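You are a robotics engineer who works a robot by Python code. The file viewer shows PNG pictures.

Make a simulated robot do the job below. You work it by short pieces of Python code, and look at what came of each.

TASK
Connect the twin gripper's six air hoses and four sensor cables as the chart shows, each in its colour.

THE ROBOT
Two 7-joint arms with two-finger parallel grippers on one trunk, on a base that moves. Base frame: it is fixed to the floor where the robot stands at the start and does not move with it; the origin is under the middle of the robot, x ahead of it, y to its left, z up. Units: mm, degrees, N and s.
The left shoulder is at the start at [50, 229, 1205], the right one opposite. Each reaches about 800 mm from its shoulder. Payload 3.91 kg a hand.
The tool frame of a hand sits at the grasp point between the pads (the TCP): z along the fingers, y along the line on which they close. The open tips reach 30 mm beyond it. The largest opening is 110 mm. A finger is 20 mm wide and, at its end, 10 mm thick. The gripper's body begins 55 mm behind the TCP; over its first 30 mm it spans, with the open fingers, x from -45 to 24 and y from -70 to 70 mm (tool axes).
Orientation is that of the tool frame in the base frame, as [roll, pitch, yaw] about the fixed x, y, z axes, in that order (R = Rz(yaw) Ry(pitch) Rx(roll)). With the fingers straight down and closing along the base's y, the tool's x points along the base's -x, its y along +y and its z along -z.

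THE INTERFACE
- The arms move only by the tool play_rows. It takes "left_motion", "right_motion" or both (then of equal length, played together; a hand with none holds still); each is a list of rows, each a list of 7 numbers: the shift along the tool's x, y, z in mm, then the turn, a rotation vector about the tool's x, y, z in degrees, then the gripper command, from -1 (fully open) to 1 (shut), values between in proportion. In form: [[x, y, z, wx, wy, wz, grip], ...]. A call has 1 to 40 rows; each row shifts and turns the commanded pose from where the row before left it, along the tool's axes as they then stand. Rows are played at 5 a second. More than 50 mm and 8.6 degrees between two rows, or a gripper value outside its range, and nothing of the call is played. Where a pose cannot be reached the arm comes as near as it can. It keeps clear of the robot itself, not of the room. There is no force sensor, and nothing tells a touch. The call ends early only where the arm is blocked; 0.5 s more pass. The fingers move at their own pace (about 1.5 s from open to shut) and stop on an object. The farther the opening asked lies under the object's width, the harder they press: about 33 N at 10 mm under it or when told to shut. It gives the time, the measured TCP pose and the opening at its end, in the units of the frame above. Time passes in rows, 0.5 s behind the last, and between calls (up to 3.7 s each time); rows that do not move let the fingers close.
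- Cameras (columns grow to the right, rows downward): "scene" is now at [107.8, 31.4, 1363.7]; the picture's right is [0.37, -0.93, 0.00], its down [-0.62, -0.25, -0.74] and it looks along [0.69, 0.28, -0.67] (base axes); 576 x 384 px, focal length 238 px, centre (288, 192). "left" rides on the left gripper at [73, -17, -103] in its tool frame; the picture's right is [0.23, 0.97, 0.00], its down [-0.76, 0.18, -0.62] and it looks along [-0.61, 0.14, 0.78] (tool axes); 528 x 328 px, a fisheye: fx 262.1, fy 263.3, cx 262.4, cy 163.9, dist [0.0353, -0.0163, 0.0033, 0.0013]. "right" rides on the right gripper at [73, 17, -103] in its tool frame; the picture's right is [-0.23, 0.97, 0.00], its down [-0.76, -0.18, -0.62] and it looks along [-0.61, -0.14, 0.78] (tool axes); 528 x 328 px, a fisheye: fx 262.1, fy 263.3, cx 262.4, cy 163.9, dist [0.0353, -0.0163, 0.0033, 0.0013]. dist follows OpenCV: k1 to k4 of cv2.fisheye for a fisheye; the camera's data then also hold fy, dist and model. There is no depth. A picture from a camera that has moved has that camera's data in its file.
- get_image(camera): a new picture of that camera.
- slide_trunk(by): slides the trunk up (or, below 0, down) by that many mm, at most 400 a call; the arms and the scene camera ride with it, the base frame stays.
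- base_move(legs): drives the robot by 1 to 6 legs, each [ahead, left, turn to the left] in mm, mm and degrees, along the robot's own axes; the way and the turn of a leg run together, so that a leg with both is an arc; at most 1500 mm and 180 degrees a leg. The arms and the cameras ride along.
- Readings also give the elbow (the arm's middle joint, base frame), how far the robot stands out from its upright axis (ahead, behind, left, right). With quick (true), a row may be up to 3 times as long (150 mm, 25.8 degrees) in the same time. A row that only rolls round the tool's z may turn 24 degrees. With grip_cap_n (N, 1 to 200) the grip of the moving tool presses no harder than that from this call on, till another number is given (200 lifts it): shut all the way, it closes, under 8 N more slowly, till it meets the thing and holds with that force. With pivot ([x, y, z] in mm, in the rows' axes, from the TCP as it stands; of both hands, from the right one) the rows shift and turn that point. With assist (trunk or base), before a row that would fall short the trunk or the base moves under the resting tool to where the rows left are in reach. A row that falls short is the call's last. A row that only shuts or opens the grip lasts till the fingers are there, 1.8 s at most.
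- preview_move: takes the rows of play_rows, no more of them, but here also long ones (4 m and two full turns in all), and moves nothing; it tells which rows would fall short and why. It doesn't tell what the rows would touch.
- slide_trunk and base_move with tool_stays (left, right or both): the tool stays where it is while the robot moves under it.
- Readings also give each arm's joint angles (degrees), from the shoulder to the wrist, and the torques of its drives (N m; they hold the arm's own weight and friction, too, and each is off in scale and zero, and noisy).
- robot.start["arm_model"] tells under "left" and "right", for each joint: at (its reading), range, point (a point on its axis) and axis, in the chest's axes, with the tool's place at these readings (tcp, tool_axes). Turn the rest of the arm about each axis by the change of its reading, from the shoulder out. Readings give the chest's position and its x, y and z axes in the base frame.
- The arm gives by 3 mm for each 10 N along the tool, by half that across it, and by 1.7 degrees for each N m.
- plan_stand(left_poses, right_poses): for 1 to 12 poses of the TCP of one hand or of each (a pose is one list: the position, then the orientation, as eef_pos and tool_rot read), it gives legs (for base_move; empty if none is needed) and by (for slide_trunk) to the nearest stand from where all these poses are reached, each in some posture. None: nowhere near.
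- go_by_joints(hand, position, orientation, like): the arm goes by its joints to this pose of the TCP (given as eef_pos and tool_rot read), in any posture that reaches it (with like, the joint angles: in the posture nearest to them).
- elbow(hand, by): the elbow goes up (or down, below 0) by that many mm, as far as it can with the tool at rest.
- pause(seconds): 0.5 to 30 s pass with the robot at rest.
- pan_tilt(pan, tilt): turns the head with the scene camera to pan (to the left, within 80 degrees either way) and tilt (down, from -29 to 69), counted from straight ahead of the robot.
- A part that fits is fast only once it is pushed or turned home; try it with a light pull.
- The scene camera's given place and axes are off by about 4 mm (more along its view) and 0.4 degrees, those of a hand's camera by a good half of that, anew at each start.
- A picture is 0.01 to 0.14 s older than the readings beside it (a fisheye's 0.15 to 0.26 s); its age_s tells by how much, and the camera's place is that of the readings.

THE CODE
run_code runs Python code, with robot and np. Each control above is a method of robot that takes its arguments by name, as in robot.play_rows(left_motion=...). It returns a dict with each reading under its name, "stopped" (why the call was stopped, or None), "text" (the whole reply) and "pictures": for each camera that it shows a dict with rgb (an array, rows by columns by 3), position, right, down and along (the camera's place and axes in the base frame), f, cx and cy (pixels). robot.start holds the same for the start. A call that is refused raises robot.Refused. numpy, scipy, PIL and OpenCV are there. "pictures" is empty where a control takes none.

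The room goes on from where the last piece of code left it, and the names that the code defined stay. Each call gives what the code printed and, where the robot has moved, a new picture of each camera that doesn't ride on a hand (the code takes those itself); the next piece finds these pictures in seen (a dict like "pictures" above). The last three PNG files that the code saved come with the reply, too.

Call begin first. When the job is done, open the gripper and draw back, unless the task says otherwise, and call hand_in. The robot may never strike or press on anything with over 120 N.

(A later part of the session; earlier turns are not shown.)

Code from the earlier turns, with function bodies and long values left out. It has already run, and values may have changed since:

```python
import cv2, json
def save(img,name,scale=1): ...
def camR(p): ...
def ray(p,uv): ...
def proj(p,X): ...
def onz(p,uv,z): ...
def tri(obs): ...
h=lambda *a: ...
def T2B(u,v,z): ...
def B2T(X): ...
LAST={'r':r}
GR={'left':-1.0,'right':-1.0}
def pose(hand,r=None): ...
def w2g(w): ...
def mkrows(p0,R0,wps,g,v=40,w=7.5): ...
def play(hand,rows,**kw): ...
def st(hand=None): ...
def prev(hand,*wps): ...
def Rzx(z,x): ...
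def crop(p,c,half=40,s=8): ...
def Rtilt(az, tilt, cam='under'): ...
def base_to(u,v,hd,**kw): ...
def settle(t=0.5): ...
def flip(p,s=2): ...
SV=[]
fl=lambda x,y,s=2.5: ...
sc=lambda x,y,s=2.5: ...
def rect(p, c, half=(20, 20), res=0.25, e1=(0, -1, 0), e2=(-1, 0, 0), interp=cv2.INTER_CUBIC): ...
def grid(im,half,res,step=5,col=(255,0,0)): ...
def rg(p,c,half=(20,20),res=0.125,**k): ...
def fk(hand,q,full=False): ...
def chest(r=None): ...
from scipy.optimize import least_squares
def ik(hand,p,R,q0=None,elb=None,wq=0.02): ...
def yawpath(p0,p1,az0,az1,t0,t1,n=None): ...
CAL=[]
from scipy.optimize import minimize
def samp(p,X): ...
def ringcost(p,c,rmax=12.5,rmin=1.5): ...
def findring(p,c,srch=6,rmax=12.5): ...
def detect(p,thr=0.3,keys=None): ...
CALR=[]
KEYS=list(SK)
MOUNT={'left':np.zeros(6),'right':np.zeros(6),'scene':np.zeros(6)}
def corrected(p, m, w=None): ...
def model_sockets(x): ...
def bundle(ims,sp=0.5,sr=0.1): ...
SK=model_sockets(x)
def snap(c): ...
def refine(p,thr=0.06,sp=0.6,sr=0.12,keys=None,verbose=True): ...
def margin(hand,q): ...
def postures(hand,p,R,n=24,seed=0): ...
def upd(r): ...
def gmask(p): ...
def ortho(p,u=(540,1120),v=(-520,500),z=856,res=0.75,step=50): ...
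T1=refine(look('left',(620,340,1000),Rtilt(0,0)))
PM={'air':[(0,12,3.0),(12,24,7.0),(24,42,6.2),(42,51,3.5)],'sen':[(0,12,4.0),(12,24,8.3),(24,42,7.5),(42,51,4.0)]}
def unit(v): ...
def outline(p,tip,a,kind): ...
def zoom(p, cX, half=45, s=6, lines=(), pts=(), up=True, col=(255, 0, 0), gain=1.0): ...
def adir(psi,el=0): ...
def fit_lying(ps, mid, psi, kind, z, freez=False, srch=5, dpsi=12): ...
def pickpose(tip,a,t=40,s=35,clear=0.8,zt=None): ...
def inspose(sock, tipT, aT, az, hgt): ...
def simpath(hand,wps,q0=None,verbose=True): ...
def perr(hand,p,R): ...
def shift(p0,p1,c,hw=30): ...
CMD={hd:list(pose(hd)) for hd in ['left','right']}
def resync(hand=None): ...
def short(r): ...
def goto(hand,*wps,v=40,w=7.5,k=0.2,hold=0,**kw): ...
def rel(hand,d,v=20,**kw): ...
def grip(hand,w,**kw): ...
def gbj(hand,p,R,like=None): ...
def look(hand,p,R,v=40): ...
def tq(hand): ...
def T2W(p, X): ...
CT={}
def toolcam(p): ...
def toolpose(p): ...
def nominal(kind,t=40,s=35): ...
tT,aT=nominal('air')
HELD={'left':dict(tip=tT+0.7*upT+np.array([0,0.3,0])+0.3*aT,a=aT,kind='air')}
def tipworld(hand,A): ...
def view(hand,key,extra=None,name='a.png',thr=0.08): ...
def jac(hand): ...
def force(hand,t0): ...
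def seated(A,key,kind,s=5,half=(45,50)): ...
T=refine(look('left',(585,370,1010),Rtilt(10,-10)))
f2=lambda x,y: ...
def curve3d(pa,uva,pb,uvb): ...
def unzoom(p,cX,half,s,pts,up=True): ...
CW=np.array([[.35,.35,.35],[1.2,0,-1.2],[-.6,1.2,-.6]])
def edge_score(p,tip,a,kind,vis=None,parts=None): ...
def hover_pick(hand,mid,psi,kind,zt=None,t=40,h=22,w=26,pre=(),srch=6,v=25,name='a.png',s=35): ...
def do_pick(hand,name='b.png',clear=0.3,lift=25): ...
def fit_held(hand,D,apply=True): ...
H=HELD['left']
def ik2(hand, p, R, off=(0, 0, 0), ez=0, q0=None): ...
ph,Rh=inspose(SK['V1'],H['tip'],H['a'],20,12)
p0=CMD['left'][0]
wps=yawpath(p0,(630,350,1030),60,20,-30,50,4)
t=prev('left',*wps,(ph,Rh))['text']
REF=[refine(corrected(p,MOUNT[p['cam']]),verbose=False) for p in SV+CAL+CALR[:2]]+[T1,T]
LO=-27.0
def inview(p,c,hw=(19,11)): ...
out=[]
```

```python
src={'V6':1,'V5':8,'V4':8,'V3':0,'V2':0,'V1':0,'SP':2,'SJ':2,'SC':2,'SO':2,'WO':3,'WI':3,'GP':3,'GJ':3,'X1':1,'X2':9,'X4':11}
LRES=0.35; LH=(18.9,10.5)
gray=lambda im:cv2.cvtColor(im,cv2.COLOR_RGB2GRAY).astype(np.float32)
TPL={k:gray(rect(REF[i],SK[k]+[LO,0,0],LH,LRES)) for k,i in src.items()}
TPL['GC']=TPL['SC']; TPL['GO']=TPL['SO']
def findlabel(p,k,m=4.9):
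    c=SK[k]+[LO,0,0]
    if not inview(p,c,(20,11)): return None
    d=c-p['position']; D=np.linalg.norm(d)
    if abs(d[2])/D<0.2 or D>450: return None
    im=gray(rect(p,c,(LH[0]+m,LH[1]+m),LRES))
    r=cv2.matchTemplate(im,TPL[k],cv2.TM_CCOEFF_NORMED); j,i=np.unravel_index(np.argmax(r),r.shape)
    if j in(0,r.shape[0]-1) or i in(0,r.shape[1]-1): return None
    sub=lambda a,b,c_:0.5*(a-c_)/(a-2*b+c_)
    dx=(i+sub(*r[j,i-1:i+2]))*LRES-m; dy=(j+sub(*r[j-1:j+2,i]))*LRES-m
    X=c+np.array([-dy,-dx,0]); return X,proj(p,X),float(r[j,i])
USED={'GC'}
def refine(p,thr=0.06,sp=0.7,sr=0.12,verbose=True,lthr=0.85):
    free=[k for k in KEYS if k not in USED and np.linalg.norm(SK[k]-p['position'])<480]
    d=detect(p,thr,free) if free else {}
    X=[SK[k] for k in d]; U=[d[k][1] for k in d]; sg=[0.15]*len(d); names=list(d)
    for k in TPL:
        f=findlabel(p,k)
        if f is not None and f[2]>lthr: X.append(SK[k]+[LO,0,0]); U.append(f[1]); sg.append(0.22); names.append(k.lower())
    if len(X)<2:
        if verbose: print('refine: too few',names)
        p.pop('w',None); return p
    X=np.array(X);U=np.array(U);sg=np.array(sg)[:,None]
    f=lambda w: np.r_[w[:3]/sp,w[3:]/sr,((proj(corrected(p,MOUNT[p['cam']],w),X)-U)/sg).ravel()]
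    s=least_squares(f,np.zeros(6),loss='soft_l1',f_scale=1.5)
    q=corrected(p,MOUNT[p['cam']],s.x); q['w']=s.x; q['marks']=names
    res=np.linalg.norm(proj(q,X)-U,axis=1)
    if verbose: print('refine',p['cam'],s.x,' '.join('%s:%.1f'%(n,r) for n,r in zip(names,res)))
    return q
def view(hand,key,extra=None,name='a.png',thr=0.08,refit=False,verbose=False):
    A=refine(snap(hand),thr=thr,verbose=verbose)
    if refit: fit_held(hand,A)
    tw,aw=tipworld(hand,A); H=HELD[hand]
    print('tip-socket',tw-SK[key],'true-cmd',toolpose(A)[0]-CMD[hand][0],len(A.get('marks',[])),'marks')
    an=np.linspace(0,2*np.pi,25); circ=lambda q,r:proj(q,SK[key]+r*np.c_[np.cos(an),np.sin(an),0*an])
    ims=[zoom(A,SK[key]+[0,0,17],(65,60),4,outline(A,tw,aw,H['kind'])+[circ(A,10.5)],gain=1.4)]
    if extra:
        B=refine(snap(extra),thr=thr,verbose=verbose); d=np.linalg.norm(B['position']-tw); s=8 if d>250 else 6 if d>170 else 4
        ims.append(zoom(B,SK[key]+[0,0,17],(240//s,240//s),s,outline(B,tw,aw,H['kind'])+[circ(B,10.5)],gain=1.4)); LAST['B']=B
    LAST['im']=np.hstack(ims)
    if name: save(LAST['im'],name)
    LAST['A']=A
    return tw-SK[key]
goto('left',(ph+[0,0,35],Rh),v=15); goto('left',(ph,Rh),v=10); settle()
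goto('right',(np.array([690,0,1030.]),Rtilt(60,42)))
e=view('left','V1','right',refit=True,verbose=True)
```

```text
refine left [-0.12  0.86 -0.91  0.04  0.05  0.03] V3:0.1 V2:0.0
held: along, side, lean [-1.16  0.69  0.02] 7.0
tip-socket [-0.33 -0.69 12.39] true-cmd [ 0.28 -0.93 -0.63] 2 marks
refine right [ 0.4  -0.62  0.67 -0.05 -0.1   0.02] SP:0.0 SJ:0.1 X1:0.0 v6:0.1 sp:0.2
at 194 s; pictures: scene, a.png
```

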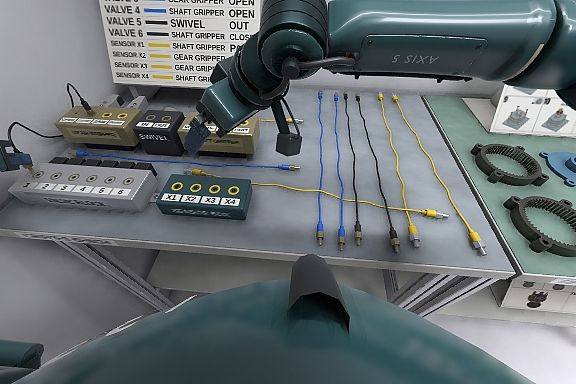

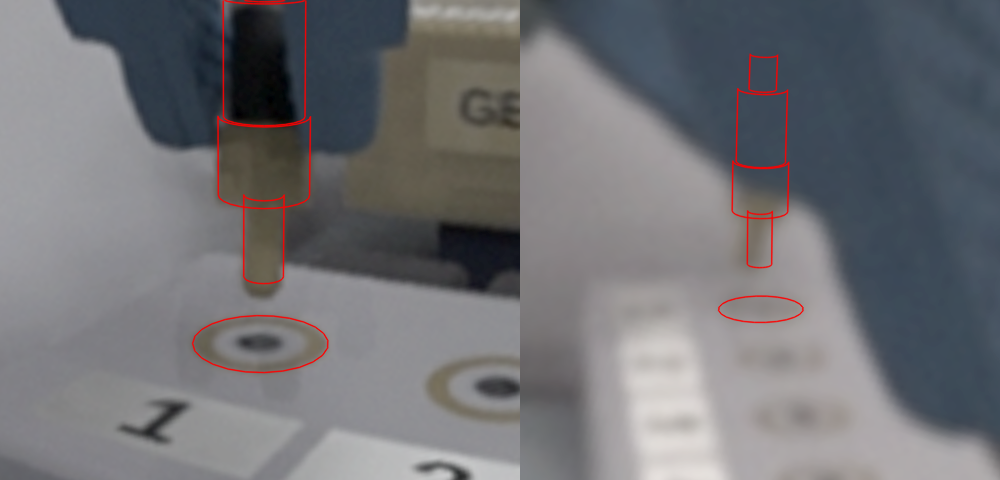

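```python
grip('right',2); goto('right',(np.array([700,60,1020.]),Rtilt(58,45))); settle(); st('right')
e=view('left','V1','right',verbose=True)
B=LAST['B']; A=LAST['A']; tw,aw=tipworld('left',A)
an=np.linspace(0,2*np.pi,25)
save(np.hstack([zoom(B,tw+[0,0,15],(35,35),10,gain=1.4),zoom(B,tw+[0,0,15],(35,35),10,outline(B,tw,aw,'air')+[proj(B,SK[k]+10.5*np.c_[np.cos(an),np.sin(an),0*an]) for k in ('V1','V2','V3')],gain=1.4)]),'b.png')
```

```text
right p [ 696.69   60.84 1019.1 ] z [ 0.37  0.6  -0.71] x [-0.38 -0.6  -0.71] w 0.0 elb [ 616.52 -355.5  1159.  ] q [99.9, 2.4, -90.8, 94.7, -109.3, 52.8, -135.9]
refine left [-0.03  0.54 -0.76  0.05  0.04  0.01] V3:0.1 V2:0.1
tip-socket [-0.3  -0.9  12.44] true-cmd [ 0.31 -1.13 -0.58] 2 marks
refine right [-0.47 -0.65 -0.04 -0.11 -0.01  0.07] V6:0.0 SP:0.1 SJ:0.1 SC:0.1 v6:0.1 sp:0.1 sj:0.1
at 198 s; pictures: scene, a.png, b.png
```

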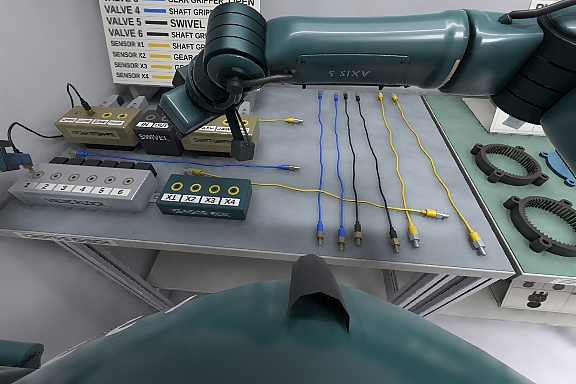

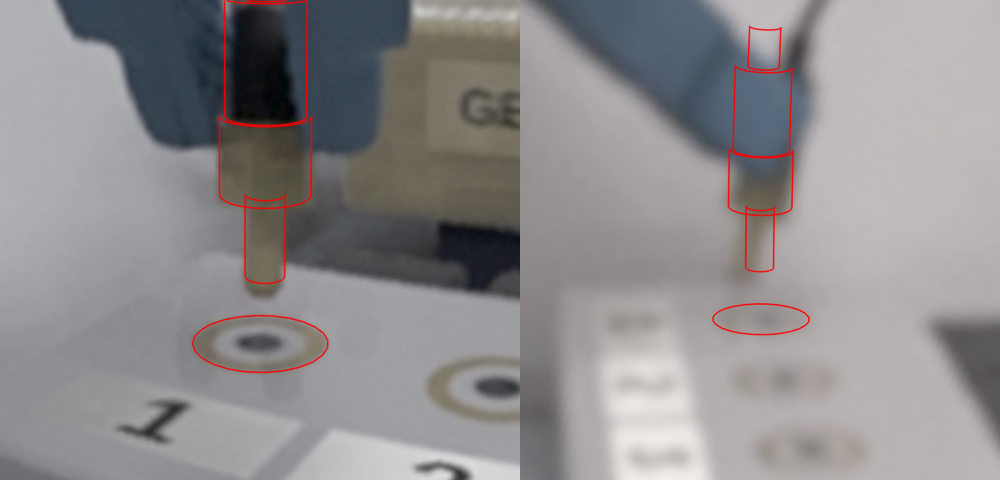

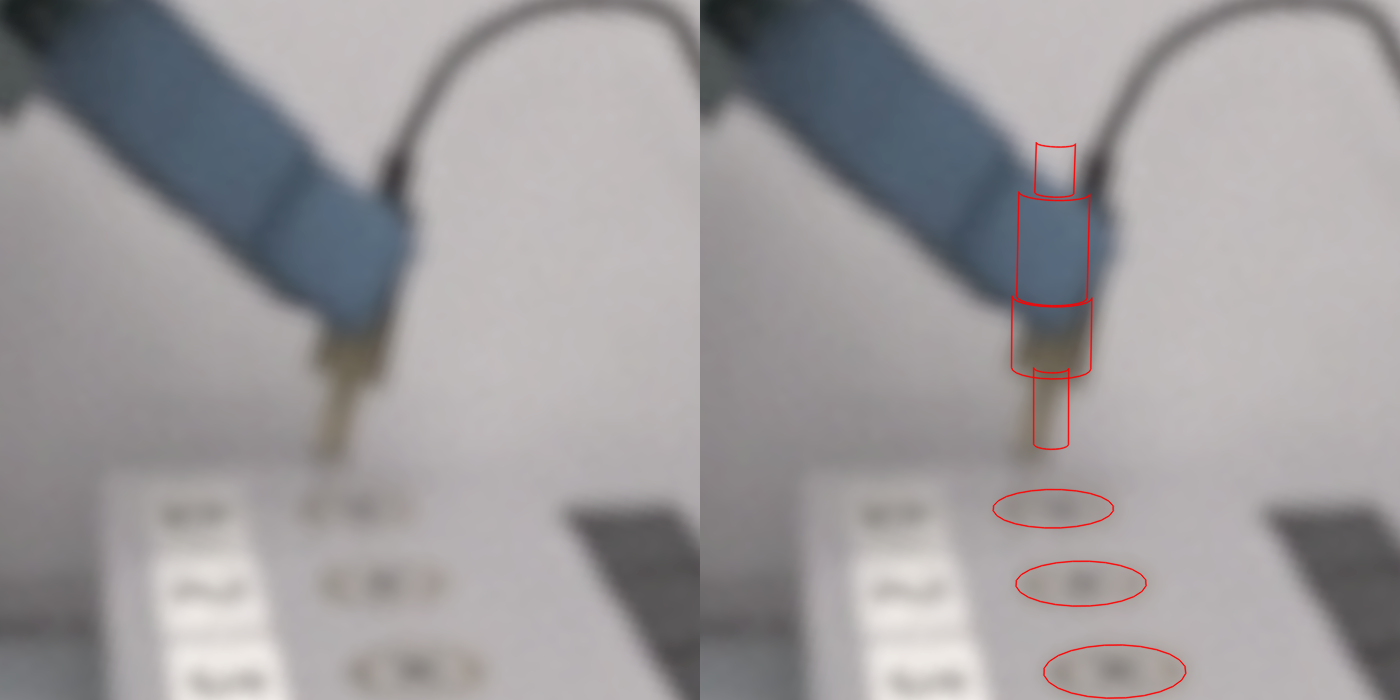

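```python
def onplane_tool(B,uv,pR,y=0.5):
    p,R=pR; o,d=ray(B,uv); o=R.T@(o-p); d=R.T@d; return o+d*(y-o[1])/d[1]
u2=unzoom(B,tw+[0,0,15],(35,35),10,[(331,460),(399,155)])
pR=toolpose(A); X0=onplane_tool(B,u2[0],pR); X1=onplane_tool(B,u2[1],pR); print(X0,X1,np.linalg.norm(X0-X1))
def fit2(hand,A,B,init=None,wb=1.0,apply=True,verbose=True):
    # in-hand pose from the own picture A and the side picture B (both in the table frame)
    H=HELD[hand]; p,R=toolpose(A); t0,a0=init if init is not None else (H['tip'],H['a'])
    a0=unit(a0*[1,0,1]); t0=t0*[1,0,1]; ey=np.array([0,1.,0]); up=np.array([a0[2],0,-a0[0]]); c0=t0-18*a0
    def un(x):
        a=unit(a0+ey*np.radians(x[3])+up*np.tan(np.radians(x[4]))); return c0+x[0]*a0+x[1]*ey+x[2]*up+18*a,a
    def f(x):
        t,a=un(x); tw=p+R@t; aw=R@a
        return -edge_score(A,tw,aw,H['kind'],parts=(0,1))-wb*side_score(B,tw,aw,H['kind'])+0.05*(x[3]/1.5)**2+0.05*((x[1]-.4)/.7)**2+0.02*(x[4]/8)**2+0.02*(x[2]/2)**2
    rs=np.random.RandomState(1)
    c=[np.zeros(5)+[0,.4,0,0,0]]+[np.array([rs.uniform(-2,2),rs.uniform(0,.8),rs.uniform(-2.5,2.5),0,rs.uniform(-16,16)]) for _ in range(150)]
    c.sort(key=f); best=None
    for x0 in c[:3]:
        s=minimize(f,x0,method='Nelder-Mead',options=dict(xatol=.03,fatol=1e-3,initial_simplex=x0+np.r_[np.zeros((1,5)),np.diag([.6,.4,.6,1,3])]))
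        if best is None or s.fun<best.fun: best=s
    t,a=un(best.x)
    if verbose: print('fit2 along,side,across,lean,pitch',best.x,'-> tool tilt %.1f'%np.degrees(np.arctan2(a[0],a[2])),'tip',t)
    if apply: H['tip'],H['a']=t,a
    return t,a
def side_score(B,tip,a,kind):
    # contrast of the tip and of the hex against what lies beside them
    dist=np.linalg.norm(tip-B['position']); px=dist/B['f']; sc=0
    view=unit(tip-B['position']); n=unit(np.cross(a,view))
    for ss,r,w in [(np.linspace(1,10,7),PM[kind][0][2],1.0),(np.linspace(13.5,17,3),PM[kind][1][2],0.6)]:
        C=tip-a*ss[:,None]; e=1.1*px
        for sg in(1,-1):
            d=np.linalg.norm((samp(B,C+sg*n*(r+e))-samp(B,C+sg*n*max(r-e,0)))@CW.T,axis=-1); sc+=w*np.sqrt(d+4).mean()
    return sc
a_i=unit(X0-X1)
t,a=fit2('left',A,B,(X0-a_i*1.0,a_i),apply=False)
t,a=fit2('left',A,B)
tw,aw=tipworld('left',A); print(tw-SK['V1'],aw)
save(np.hstack([zoom(A,tw+[0,0,15],(50,50),6,outline(A,tw,aw,'air'),gain=1.4),zoom(B,tw+[0,0,15],(30,30),10,outline(B,tw,aw,'air'),gain=1.4)]),'b.png')
```

```text
[25.02  0.5  46.84] [-21.39   0.5   23.77] 51.82920778654649
fit2 along,side,across,lean,pitch [-1.35  0.9  -0.18 -0.74  1.1 ] -> tool tilt 64.7 tip [22.98  0.66 45.65]
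fit2 along,side,across,lean,pitch [ 1.48  0.87 -0.94 -0.6  13.87] -> tool tilt 63.9 tip [22.92  0.68 45.73]
[-3.48 -2.07 11.51] [-0.23 -0.09 -0.97]
at 198 s; pictures: b.png
```

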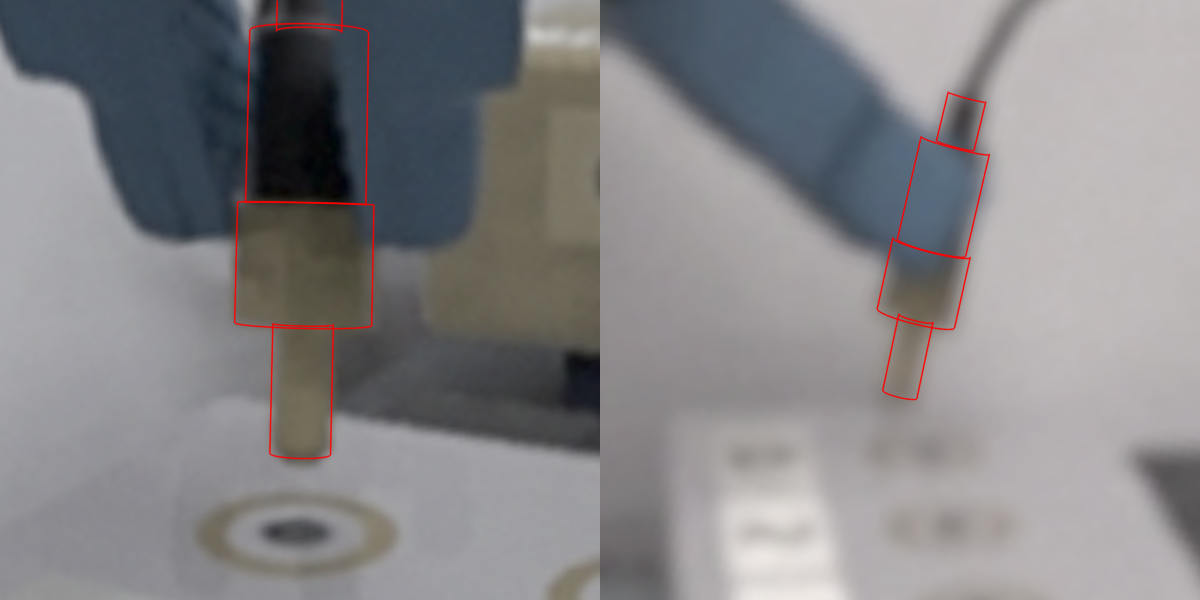

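```python
def view2(hand,key,other,name='a.png',fit=True):
    A=refine(snap(hand),thr=0.08,verbose=False); B=refine(snap(other),thr=0.08,verbose=False)
    if fit: fit2(hand,A,B)
    tw,aw=tipworld(hand,A); H=HELD[hand]
    print('tip-socket',tw-SK[key],'axis',aw,'true-cmd',toolpose(A)[0]-CMD[hand][0],len(A.get('marks',[])),len(B.get('marks',[])),'marks')
    an=np.linspace(0,2*np.pi,25); circ=lambda q,r:proj(q,SK[key]+r*np.c_[np.cos(an),np.sin(an),0*an])
    d=np.linalg.norm(B['position']-tw); s=8 if d>250 else 6 if d>170 else 4
    LAST['im']=np.hstack([zoom(A,SK[key]+[0,0,20],(55,60),4,outline(A,tw,aw,H['kind'])+[circ(A,10.5)],gain=1.4),zoom(B,SK[key]+[0,0,20],(192//s,240//s),s,outline(B,tw,aw,H['kind'])+[circ(B,10.5)],gain=1.4)])
    if name: save(LAST['im'],name)
    LAST['A'],LAST['B']=A,B
    return tw-SK[key]
H=HELD['left']
ph,Rh=inspose(SK['V1'],H['tip'],H['a'],20,7)
simpath('left',[(ph,Rh)]); t=prev('left',(ph,Rh))['text']; print(t)
t0=tq('left')
goto('left',(ph+[0,0.8,2],Rh),(ph+[0,0.8,0],Rh),v=6,w=4,k=0); settle()
e=view2('left','V1','right')
```

```text
[639. 394. 943.] q [ 100.  119. -113.  129. -159.   36. -115.] err 0.0 elb [ 186.  380. 1073.] wr [ 479.  335. 1026.]
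every row is in reach
fit2 along,side,across,lean,pitch [-0.22  0.38  7.32 -0.21 -0.81] -> tool tilt 63.1 tip [25.83  0.31 39.28]
tip-socket [-0.08 -4.16  6.73] axis [ 0.04  0.02 -1.  ] true-cmd [ 4.86 -1.2  -1.19] 3 7 marks
at 199 s; pictures: scene, a.png
```

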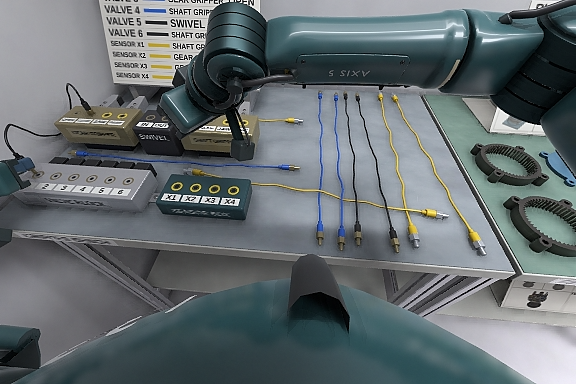

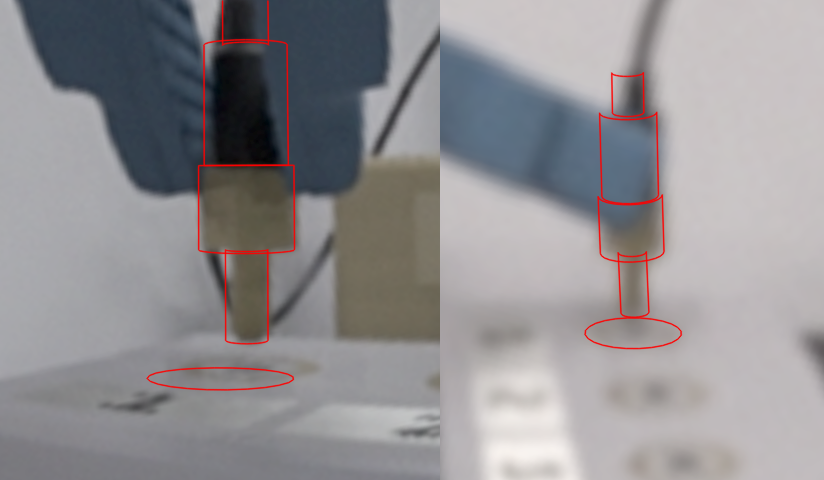

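```python
def refine(p,thr=0.06,sp=0.7,sr=0.12,verbose=True,lthr=0.85,minel=0.2):
    def el(X): d=X-p['position']; return abs(d[2])/np.linalg.norm(d)
    free=[k for k in KEYS if k not in USED and np.linalg.norm(SK[k]-p['position'])<480 and el(SK[k])>minel]
    d=detect(p,thr,free) if free else {}
    X=[SK[k] for k in d]; U=[d[k][1] for k in d]; sg=[0.15]*len(d); names=list(d)
    for k in TPL:
        f=findlabel(p,k)
        if f is not None and f[2]>lthr: X.append(SK[k]+[LO,0,0]); U.append(f[1]); sg.append(0.22); names.append(k.lower())
    X=np.array(X).reshape(-1,3);U=np.array(U).reshape(-1,2);sg=np.array(sg)[:,None]; names=np.array(names)
    ok=np.linalg.norm(proj(p,X)-U,axis=1)<(2.6*p['f']/np.linalg.norm(X-p['position'],axis=1)+1.2) if len(X) else np.zeros(0,bool)
    while ok.sum()>=2:
        f=lambda w: np.r_[w[:3]/sp,w[3:]/sr,((proj(corrected(p,MOUNT[p['cam']],w),X[ok])-U[ok])/sg[ok]).ravel()]
        s=least_squares(f,np.zeros(6),loss='soft_l1',f_scale=1.5)
        q=corrected(p,MOUNT[p['cam']],s.x); res=np.linalg.norm(proj(q,X)-U,axis=1)
        if res[ok].max()>0.7: ok[np.argmax(res*ok)]=False; continue
        if np.abs(s.x[:3]).max()>3: break
        q['w']=s.x; q['marks']=list(names[ok])
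        if verbose: print('refine',p['cam'],s.x,' '.join('%s:%.1f'%(n,r) for n,r in zip(names[ok],res[ok])))
        return q
    if verbose: print('refine: failed',list(names),ok)
    p.pop('w',None); p.pop('marks',None); return p
H['tip']=np.array([22.92,0.68,45.73]); H['a']=unit([np.sin(np.radians(63.9)),-0.01,np.cos(np.radians(63.9))])
A=refine(snap('left'))
e=view2('left','V1','right')
```

```text
refine left [ 1.24  0.7  -0.11  0.04 -0.    0.05] v4:0.1 v3:0.1
fit2 along,side,across,lean,pitch [-0.2   0.69  0.66  0.14 -2.81] -> tool tilt 61.1 tip [22.62  0.74 45.83]
tip-socket [0.37 0.25 6.14] axis [ 0.04  0.03 -1.  ] true-cmd [ 0.24 -0.92 -1.1 ] 2 6 marks
at 199 s; pictures: a.png
```

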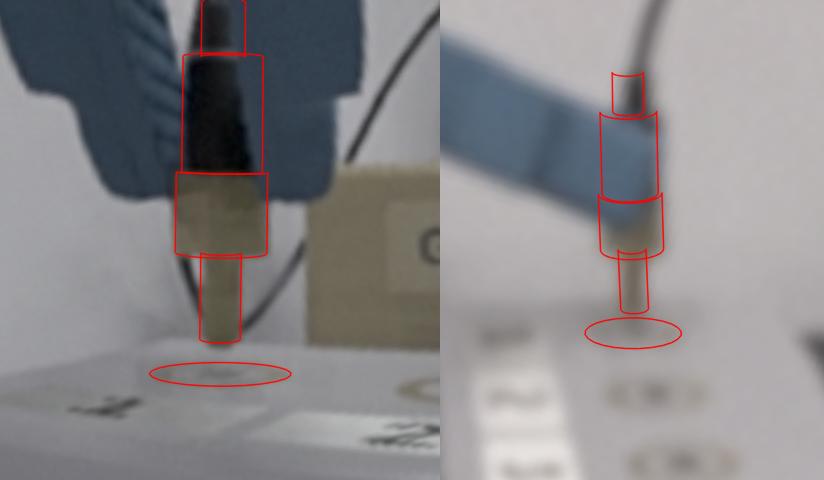

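```python
t0=tq('left'); ims=[]
rel('left',[-0.3,-0.3,-12.5],v=2.5); settle(); print('F',force('left',t0),LAST['r']['left_width'])
e=view2('left','V1','right',None,fit=False); ims.append(LAST['im'])
if e[2]<-3.5:
    rel('left',[0,0,-9],v=2.5); settle(); print('F',force('left',t0),LAST['r']['left_width'])
    e=view2('left','V1','right',None,fit=False); ims.append(LAST['im'])
save(np.vstack(ims),'a.png')
```

```text
F [-2.29  2.37  3.98] 11.0
tip-socket [-0.79 -0.23 -4.28] axis [ 0.04  0.04 -1.  ] true-cmd [-0.7  -1.37  0.83] 0 7 marks
F [-6.21  2.05 14.14] 11.0
tip-socket [ 1.39 -0.24 -7.54] axis [ 0.06  0.05 -1.  ] true-cmd [ 0.87 -1.66  6.04] 0 6 marks
at 203 s; pictures: scene, a.png
```

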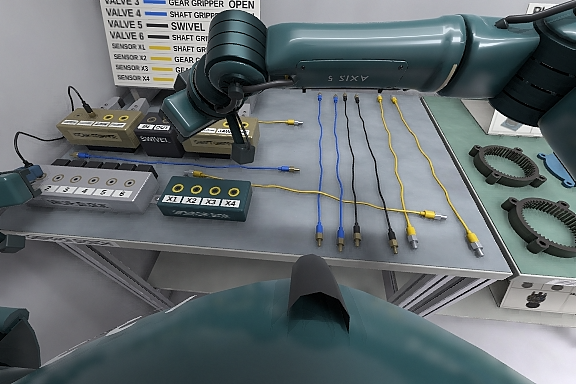

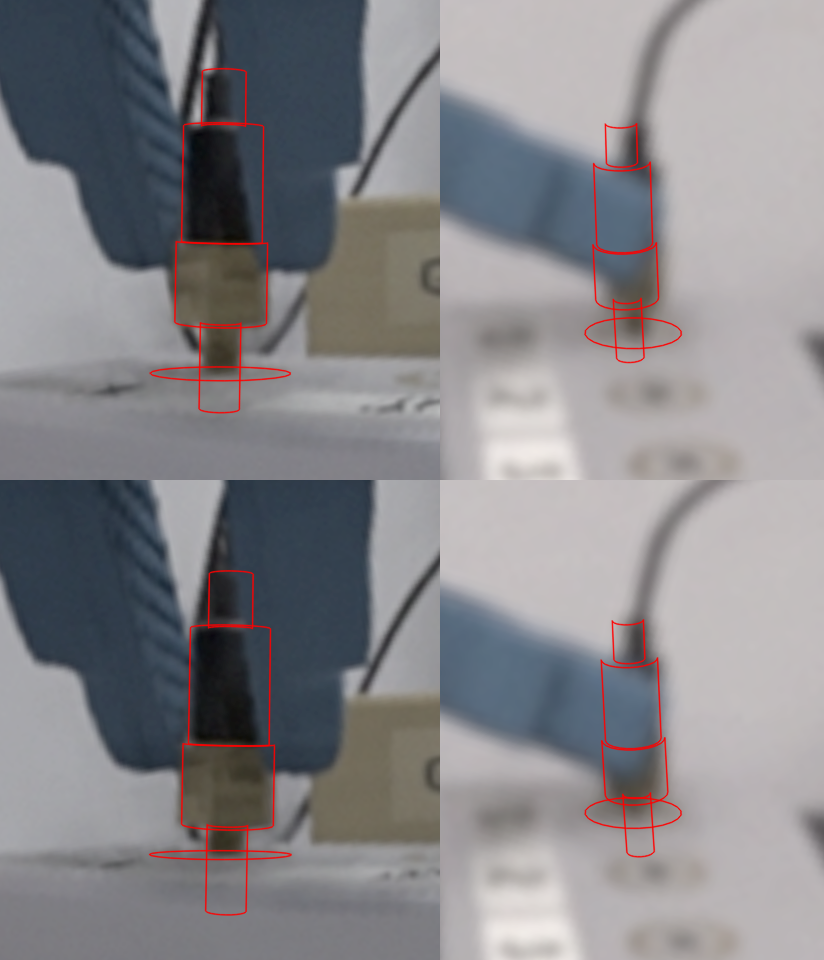

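```python
ims=[]
for dz in (-5,-4):
    rel('left',[-0.3,0,dz],v=2.5); settle(); print('F',force('left',t0),LAST['r']['left_width'],chest()[0])
    e=view2('left','V1','right',None,fit=False); ims.append(LAST['im'])
    if force('left',t0)[2]>24: break
save(np.vstack(ims),'a.png')
```

```text
F [-5.76  2.87 15.62] 11.0 [ 260.71 -132.   1109.5 ]
tip-socket [  0.79   1.29 -12.39] axis [ 0.06  0.04 -1.  ] true-cmd [ 0.42 -0.05  6.11] 0 7 marks
F [-8.06  3.86 22.27] 11.0 [ 260.9  -131.74 1107.8 ]
tip-socket [  1.12  -0.02 -12.21] axis [ 0.07  0.05 -1.  ] true-cmd [ 0.7  -1.65  9.93] 0 6 marks
at 206 s; pictures: scene, a.png
```

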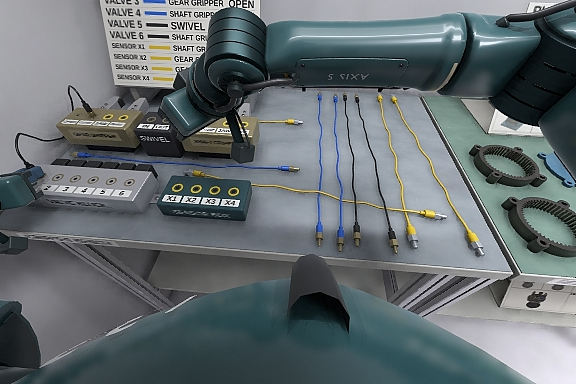

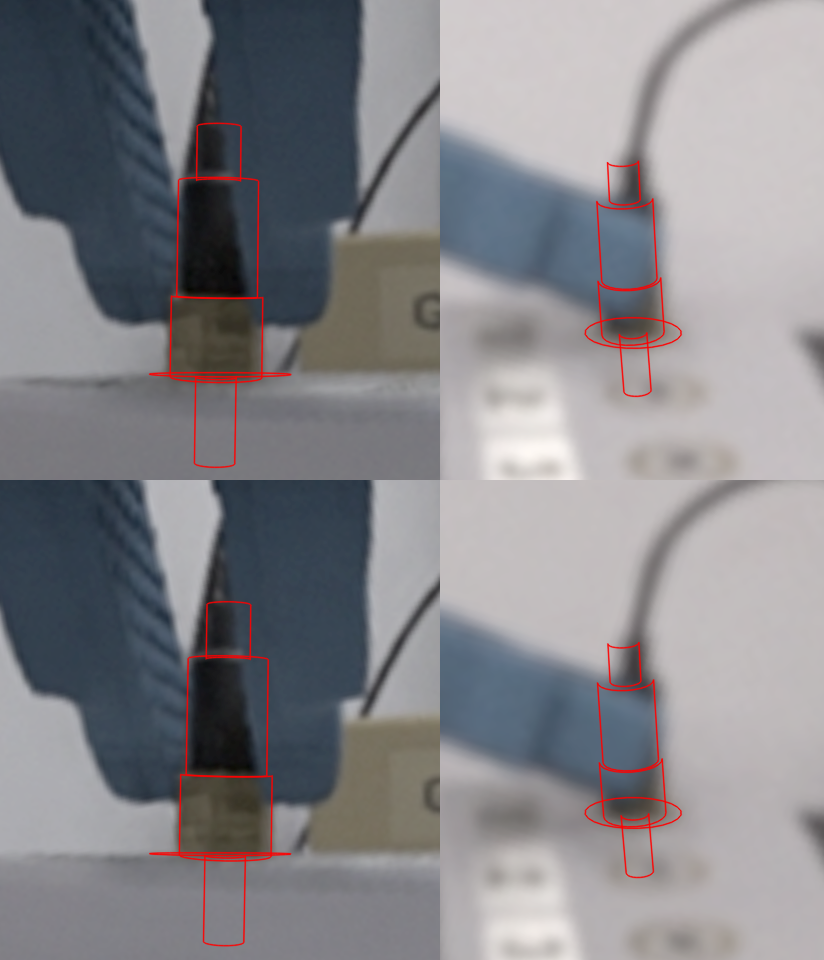

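```python
rel('left',[0.6,0,10],v=4); settle(); print('F',force('left',t0)); e=view2('left','V1','right',None,fit=False)
rel('left',[0,0,4],v=3); settle(); print('F',force('left',t0)); e=view2('left','V1','right','a.png',fit=False)
rel('left',[0,0,-3],v=3)
def release(hand,w=22,back=32):
    grip(hand,w); p,R=CMD[hand]; rel(hand,-R[:,2]*back,v=10); settle()
release('left'); USED.add('V1')
A=refine(snap('left')); B=refine(snap('right'))
save(np.hstack([seated(A,'V1','air',5,(45,48)),seated(B,'V1','air',10,(24,24))]),'b.png')
save(B['rgb'][::-1,::-1].copy(),'c.png',2)
```

```text
F [-7.71  1.09  5.88]
tip-socket [  0.92   0.11 -10.93] axis [ 0.04  0.03 -1.  ] true-cmd [ 0.95 -0.82  2.2 ] 0 8 marks
F [-6.05 -0.48 -2.78]
tip-socket [  0.52  -0.92 -12.24] axis [ 0.04  0.03 -1.  ] true-cmd [ 0.87 -1.62 -2.81] 0 7 marks
refine: failed [] []
refine right [-0.48 -0.42  0.04 -0.06  0.01  0.06] V6:0.0 SP:0.1 SJ:0.1 v6:0.0 sp:0.1 sj:0.2
at 212 s; pictures: scene, a.png, b.png, c.png
```

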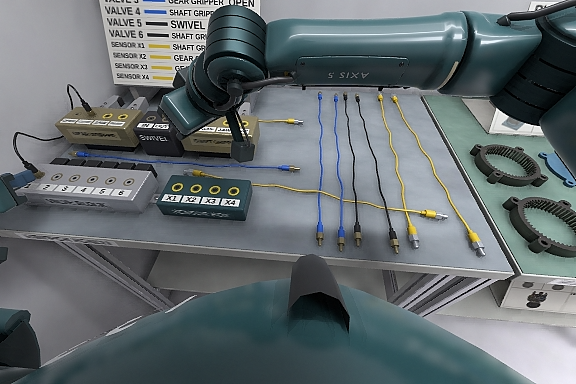

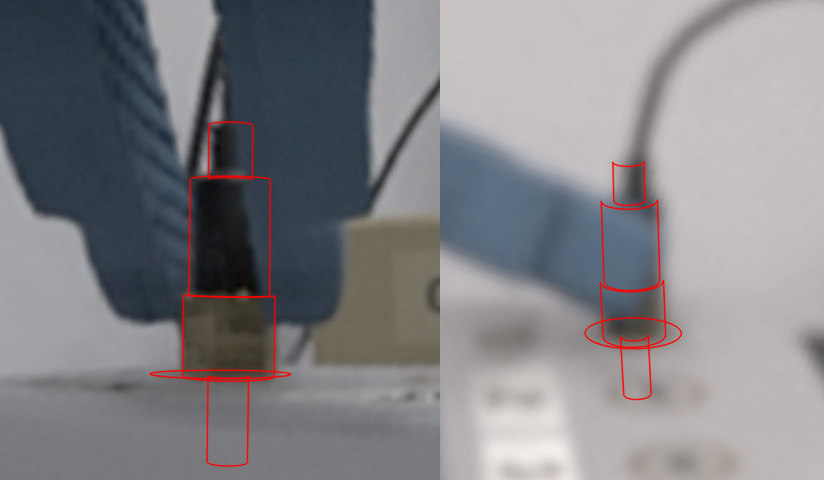

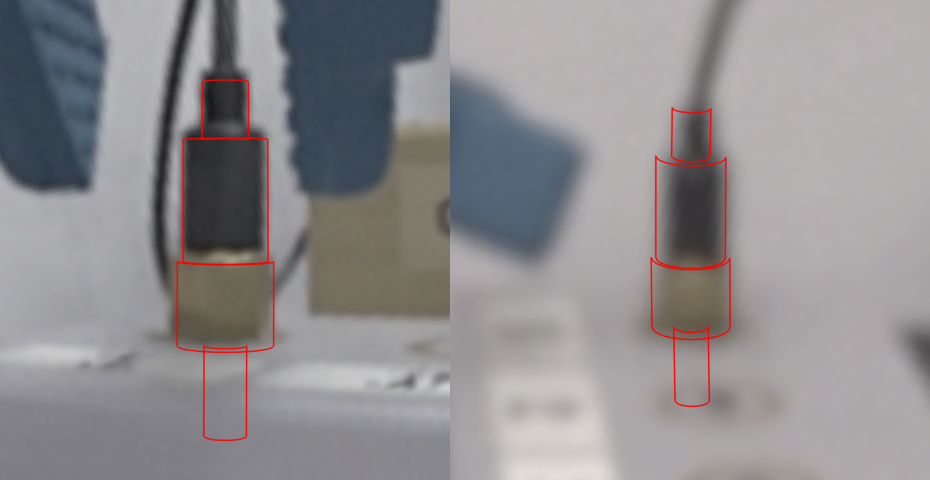

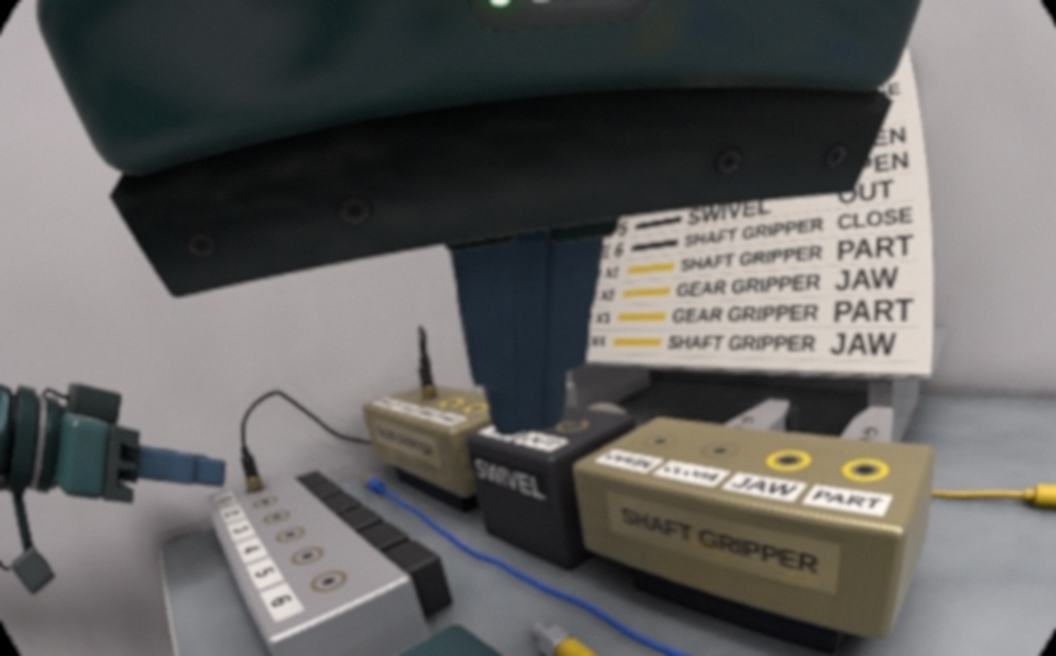

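```python
def boxpts(x,y,z,st=6):
    g=[np.linspace(a,b,max(2,int(np.ceil((b-a)/st))+1)) for a,b in (x,y,z)]
    P_=np.stack(np.meshgrid(*g,indexing='ij'),-1).reshape(-1,3)
    m=np.zeros(len(P_),bool)
    for i,(a,b) in enumerate((x,y,z)): m|=np.isclose(P_[:,i],a)|np.isclose(P_[:,i],b)
    return P_[m]
def handpts(hand,w):
    sy=-1 if hand=='left' else 1; parts={}
    parts['finger']=np.vstack([boxpts((-10,10),(w/2,w/2+10),(3,31),4),boxpts((-10,10),(-w/2-10,-w/2),(3,31),4),boxpts((-11,11),(w/2,w/2+16),(-55,3)),boxpts((-11,11),(-w/2-16,-w/2),(-55,3))])
    parts['body']=np.vstack([boxpts((-26,26),(-70,70),(-108,-55),8),boxpts((-54,-24),(-22,22),(-108,-58),8)])
    an=np.arange(16)*np.pi/8
    parts['wrist']=np.vstack([np.c_[48*np.cos(an),48*np.sin(an),np.full(16,z)] for z in range(-230,-105,15)])
    Rc=CT[hand][1]; cam=boxpts((-21,21),(-17,17),(-30,2),7)@Rc.T+CT[hand][0]
    parts['camera']=np.vstack([cam,np.linspace([45,0,-135],[85,sy*19,-120],6)])
    return parts
OBS={'valve':((624,702),(188,434),(850,895.1)),'coils':((702,728),(200,424),(850,890)),'sbox':((622,700),(-22,144),(850,890.3)),
 'shaft':((795,866),(-10,150),(850,930.6)),'swivel':((793,872),(150,280),(850,930.6)),'gear':((795,866),(280,440),(850,930.6)),'jaws':((866,935),(20,420),(880,925)),
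 'chart':((985,1200),(5,430),(850,1200)),'wall':((-500,1300),(497,900),(0,2500)),'table':((564,1170),(-1500,470),(820,850)),'back':((1185,1400),(-1500,900),(0,2500))}
def clear(hand,p,R,w=24,skip=(),n=3):
    ob=dict(OBS)
    for k in USED: ob['plug'+k]=((SK[k][0]-8,SK[k][0]+8),(SK[k][1]-8,SK[k][1]+8),(SK[k][2],SK[k][2]+40))
    out=[]
    for pn,P_ in handpts(hand,w).items():
        X=P_@R.T+p
        for on,b in ob.items():
            if on in skip or (pn=='finger' and on=='table'): continue
            b=np.array(b,float); d=np.maximum(b[:,0]-X,X-b[:,1]); dd=np.where((d>0).any(1),np.linalg.norm(np.maximum(d,0),axis=1),d.max(1))
            out.append((round(float(dd.min()),1),pn,on))
    out.sort(); return out[:n]
for t in (40,35,30):
    pp,RR=pickpose(np.array([778,-122,856.]),adir(-90),t); print(t,clear('left',pp,RR,26),ik2('left',pp,RR,ez=30)[0].round())
for az in (0,10,20,30):
    ph,Rh=inspose(SK['GO'],tT,aT,az,-12); print('GO',az,clear('left',ph,Rh,22,n=4))
```

```text
40 [(-5.1, 'body', 'shaft'), (6.1, 'wrist', 'shaft'), (18.0, 'body', 'sbox')] [  98.   33. -117.   86.  -43.   42.  -63.]
35 [(-5.0, 'body', 'shaft'), (16.0, 'wrist', 'shaft'), (23.3, 'body', 'sbox')] [  98.   32. -115.   86.  -51.   46.  -55.]
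30 [(-5.0, 'body', 'shaft'), (25.1, 'wrist', 'shaft'), (29.3, 'body', 'sbox')] [  98.   30. -112.   86.  -59.   50.  -48.]
GO 0 [(7.5, 'finger', 'plugGC'), (7.7, 'finger', 'gear'), (10.3, 'body', 'wall'), (22.3, 'camera', 'plugV1')]
GO 10 [(2.6, 'finger', 'plugGC'), (7.7, 'finger', 'gear'), (20.0, 'body', 'wall'), (24.4, 'camera', 'plugV1')]
GO 20 [(-0.2, 'finger', 'plugGC'), (7.7, 'finger', 'gear'), (29.9, 'finger', 'jaws'), (31.5, 'body', 'wall')]
GO 30 [(-2.7, 'finger', 'plugGC'), (7.7, 'finger', 'gear'), (27.0, 'finger', 'jaws'), (44.5, 'body', 'wall')]
at 212 s; pictures: none, as the robot has not moved
```

```python
grip('right',60)
goto('right',(np.array([700,-100,1080.]),Rtilt(45,35)),(np.array([650,-380,1090.]),Rtilt(10,10)))
p,R=CMD['left']
wps=[(p+[-10,-20,70],R),(np.array([680,200,1060.]),Rtilt(35,30)),(np.array([750,0,1020.]),Rtilt(65,0)),(np.array([776,-88,930.]),Rtilt(90,-10))]
simpath('left',wps); t=prev('left',*wps)['text']; print(t)
GR['left']=w2g(30)
goto('left',*wps,v=35); settle(); st('left')
A=refine(snap('left')); save(A['rgb'],'a.png',2)
tip,a,xx,sc_=fit_lying([A],(778,-96),-90,'air',856,srch=8); print(xx,sc_)
save(zoom(A,tip-28*a,(70,60),4,outline(A,tip,a,'air'),up=a),'b.png')
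```

```text
[ 602.  365. 1007.] q [ 102.  128. -100.  140. -140.   45. -130.] err 0.0 elb [ 146.  355. 1066.] wr [ 442.  306. 1091.]
[ 680.  200. 1060.] q [ 116.   70.  -95.  125. -101.  101.  -94.] err 0.0 elb [ 427.  381. 1159.] wr [ 602.  146. 1224.]
[ 750.    0. 1020.] q [104.  32. -91.  90. -78.  96. -56.] err 0.0 elb [ 579.  244. 1173.] wr [ 750.    0. 1210.]
[776. -88. 930.] q [ 94.  22. -93.  82. -81.  80. -31.] err 0.0 elb [ 608.  194. 1122.] wr [ 776.  -55. 1117.]
every row is in reach
left p [775.83 -87.28 930.  ] z [-0.   -0.17 -0.99] x [ 0.   -0.99  0.17] w 29.7 elb [ 606.61  197.57 1107.  ] q [89.5, 22.2, -87.7, 81.9, -85.8, 83.7, -29.9]
refine: failed [] []
[775.83 -97.43 -90.25 856.68] 17.190814904076046
at 221 s; pictures: scene, a.png, b.png
```

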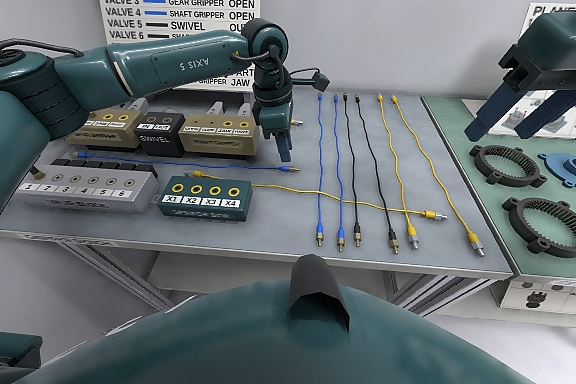

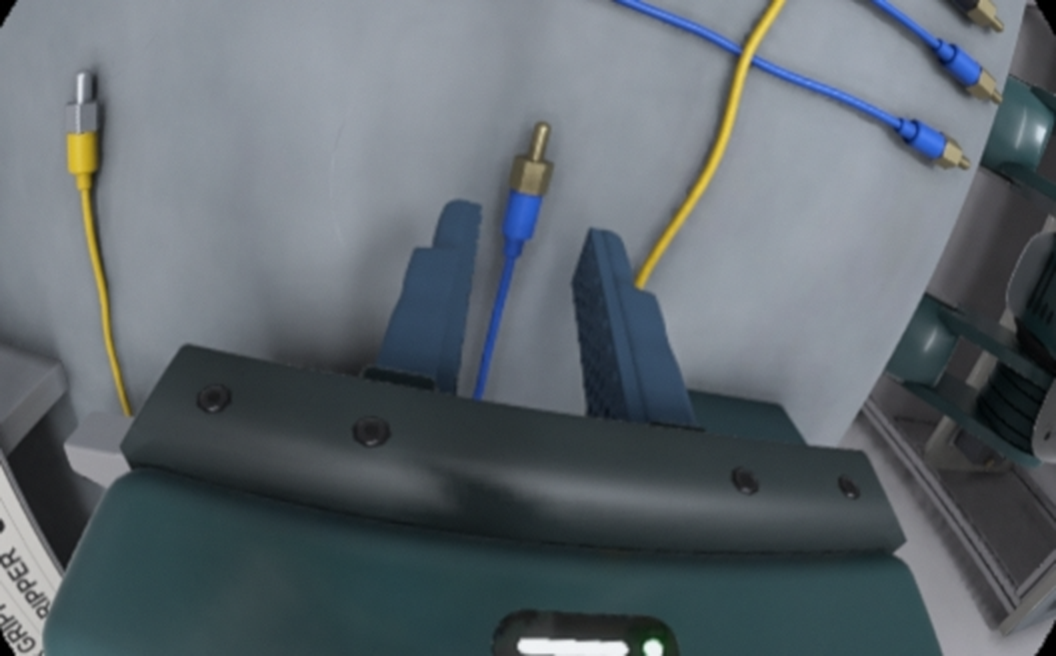

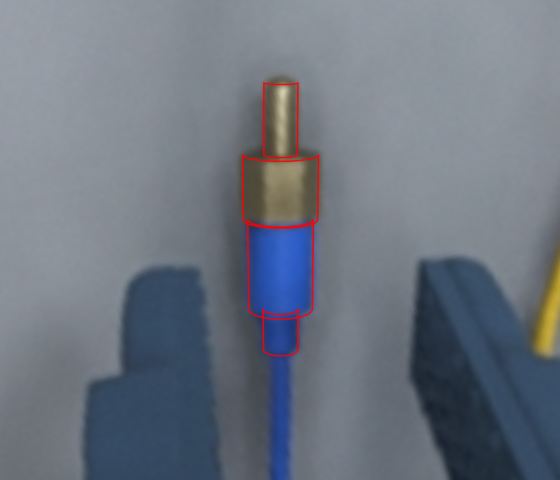

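```python
pp,RR=pickpose(tip,a,10,s=44,clear=0.8); print(clear('left',pp,RR,26))
GR['left']=w2g(26)
goto('left',(pp+[0,0,15],RR),(pp,RR),v=10); print(grip('left',0))
rel('left',[0,0,6]); rel('left',[-28,-25,0],v=10); rel('left',[0,0,-6],v=5); grip('left',26); rel('left',[0,0,25])
pp,RR=pickpose(tip+[-28,-25,0],a,40); print(clear('left',pp,RR,26))
hover_pick('left',(748,-122.5),-90,'air')
```

```text
[(8.7, 'body', 'shaft'), (49.3, 'body', 'sbox'), (51.8, 'finger', 'shaft')]
10.9
[(10.9, 'body', 'shaft'), (18.0, 'wrist', 'shaft'), (26.3, 'body', 'sbox')]
plug [ 748.6  -124.56  -90.69] score 17.7 refined False true-cmd [ 1.43 -1.35 -1.27]
at 230 s; pictures: scene, a.png
```

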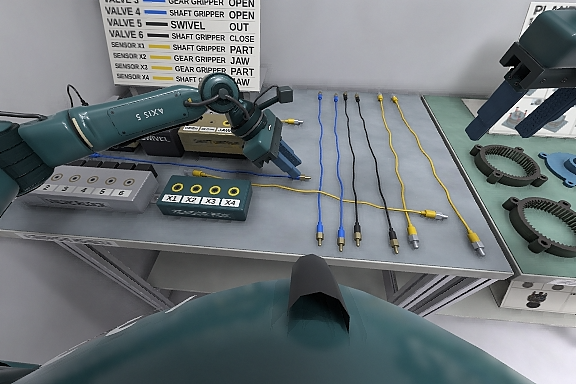

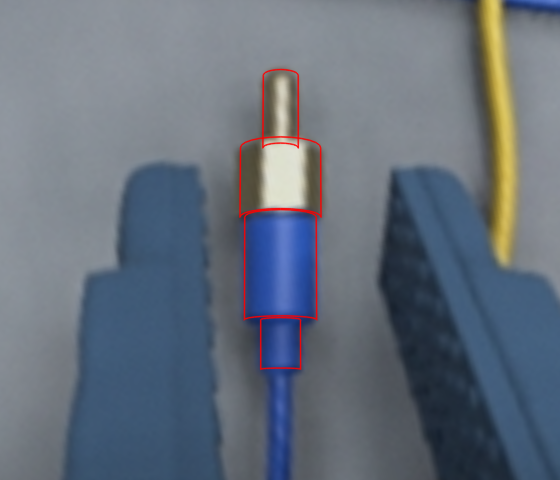

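```python
do_pick('left',clear=-1.2)
R=CMD['left'][1]
wps=[(np.array([735,-150,1000.]),R),(np.array([720,-170,1120.]),R)]
simpath('left',wps+[(np.array([700,-170,1230.]),R)]); print(prev('left',*wps,(np.array([700,-170,1230.]),R))['text'])
goto('left',*wps,v=20); settle()
A=snap('left'); fit_held('left',A,apply=False); H=HELD['left']
S=snap('scene'); tw,aw=tipworld('left',A)
save(np.hstack([zoom(toolcam(A),H['tip']-24*H['a'],(40,50),5,outline(toolcam(A),H['tip'],H['a'],'air'),up=H['a']),zoom(S,tw-24*aw,(30,25),10,outline(S,tw,aw,'air'))]),'c.png')
```

```text
F down [ 0.64 -0.53  0.82]
width 10.9 10.9
held: along, side, lean [-0.97  0.8  -0.51] 11.8
[ 735. -150. 1000.] q [ 85.  29. -76.  95. -76.  66. -28.] err 0.0 elb [ 594.  230. 1085.] wr [ 736.  -28. 1146.]
[ 720. -170. 1120.] q [ 97.  24. -70.  90. -69.  75. -21.] err 0.0 elb [ 603.  203. 1149.] wr [ 721.  -48. 1266.]
[ 700. -170. 1230.] q [109.  19. -65.  80. -62.  85. -18.] err 0.0 elb [ 595.  180. 1211.] wr [ 701.  -48. 1376.]
every row is in reach
held: along, side, lean [-0.23  0.96 -1.25] 10.8
at 237 s; pictures: scene, b.png, c.png
```

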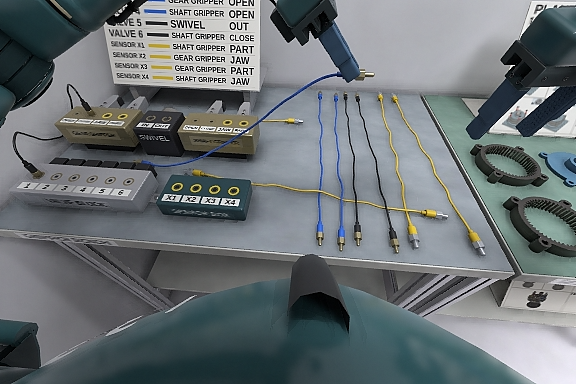

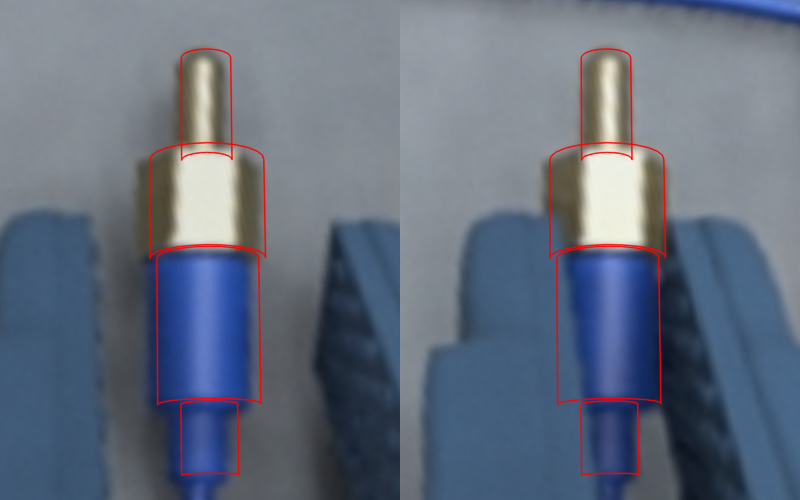

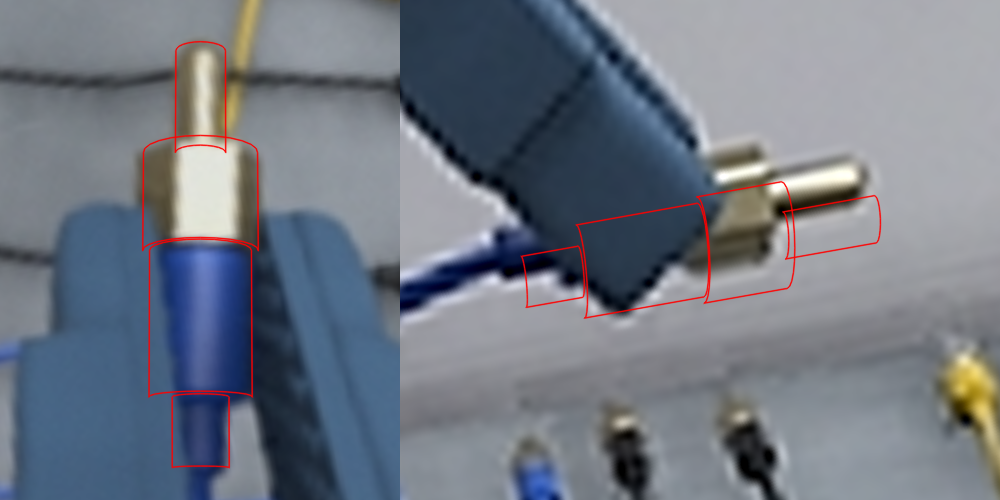

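```python
goto('right',(np.array([620,-480,1090.]),Rtilt(10,10)))
r=upd(robot.pan_tilt(pan=0,tilt=32))
wps=[(np.array([715,-190,1230.]),R),(np.array([700,-190,1300.]),R)]
simpath('left',wps); t=prev('left',*wps)['text']; print(t)
goto('left',*wps,v=15); settle(1)
A=snap('left'); fit_held('left',A,apply=False)
S=snap('scene'); tw,aw=tipworld('left',A)
save(np.hstack([zoom(toolcam(A),H['tip']-24*H['a'],(40,50),5,outline(toolcam(A),H['tip'],H['a'],'air'),up=H['a']),zoom(S,tw-24*aw,(30,25),10,outline(S,tw,aw,'air'))]),'c.png')
```

```text
[ 715. -190. 1230.] q [109.  14. -66.  73. -63.  85. -20.] err 0.0 elb [ 599.  157. 1214.] wr [ 716.  -68. 1376.]
[ 700. -190. 1300.] q [117.  10. -64.  63. -59.  91. -20.] err 0.0 elb [ 584.  133. 1255.] wr [ 701.  -68. 1446.]
every row is in reach
held: along, side, lean [-0.11 -0.86 -0.58] 11.7
at 245 s; pictures: scene, c.png
```

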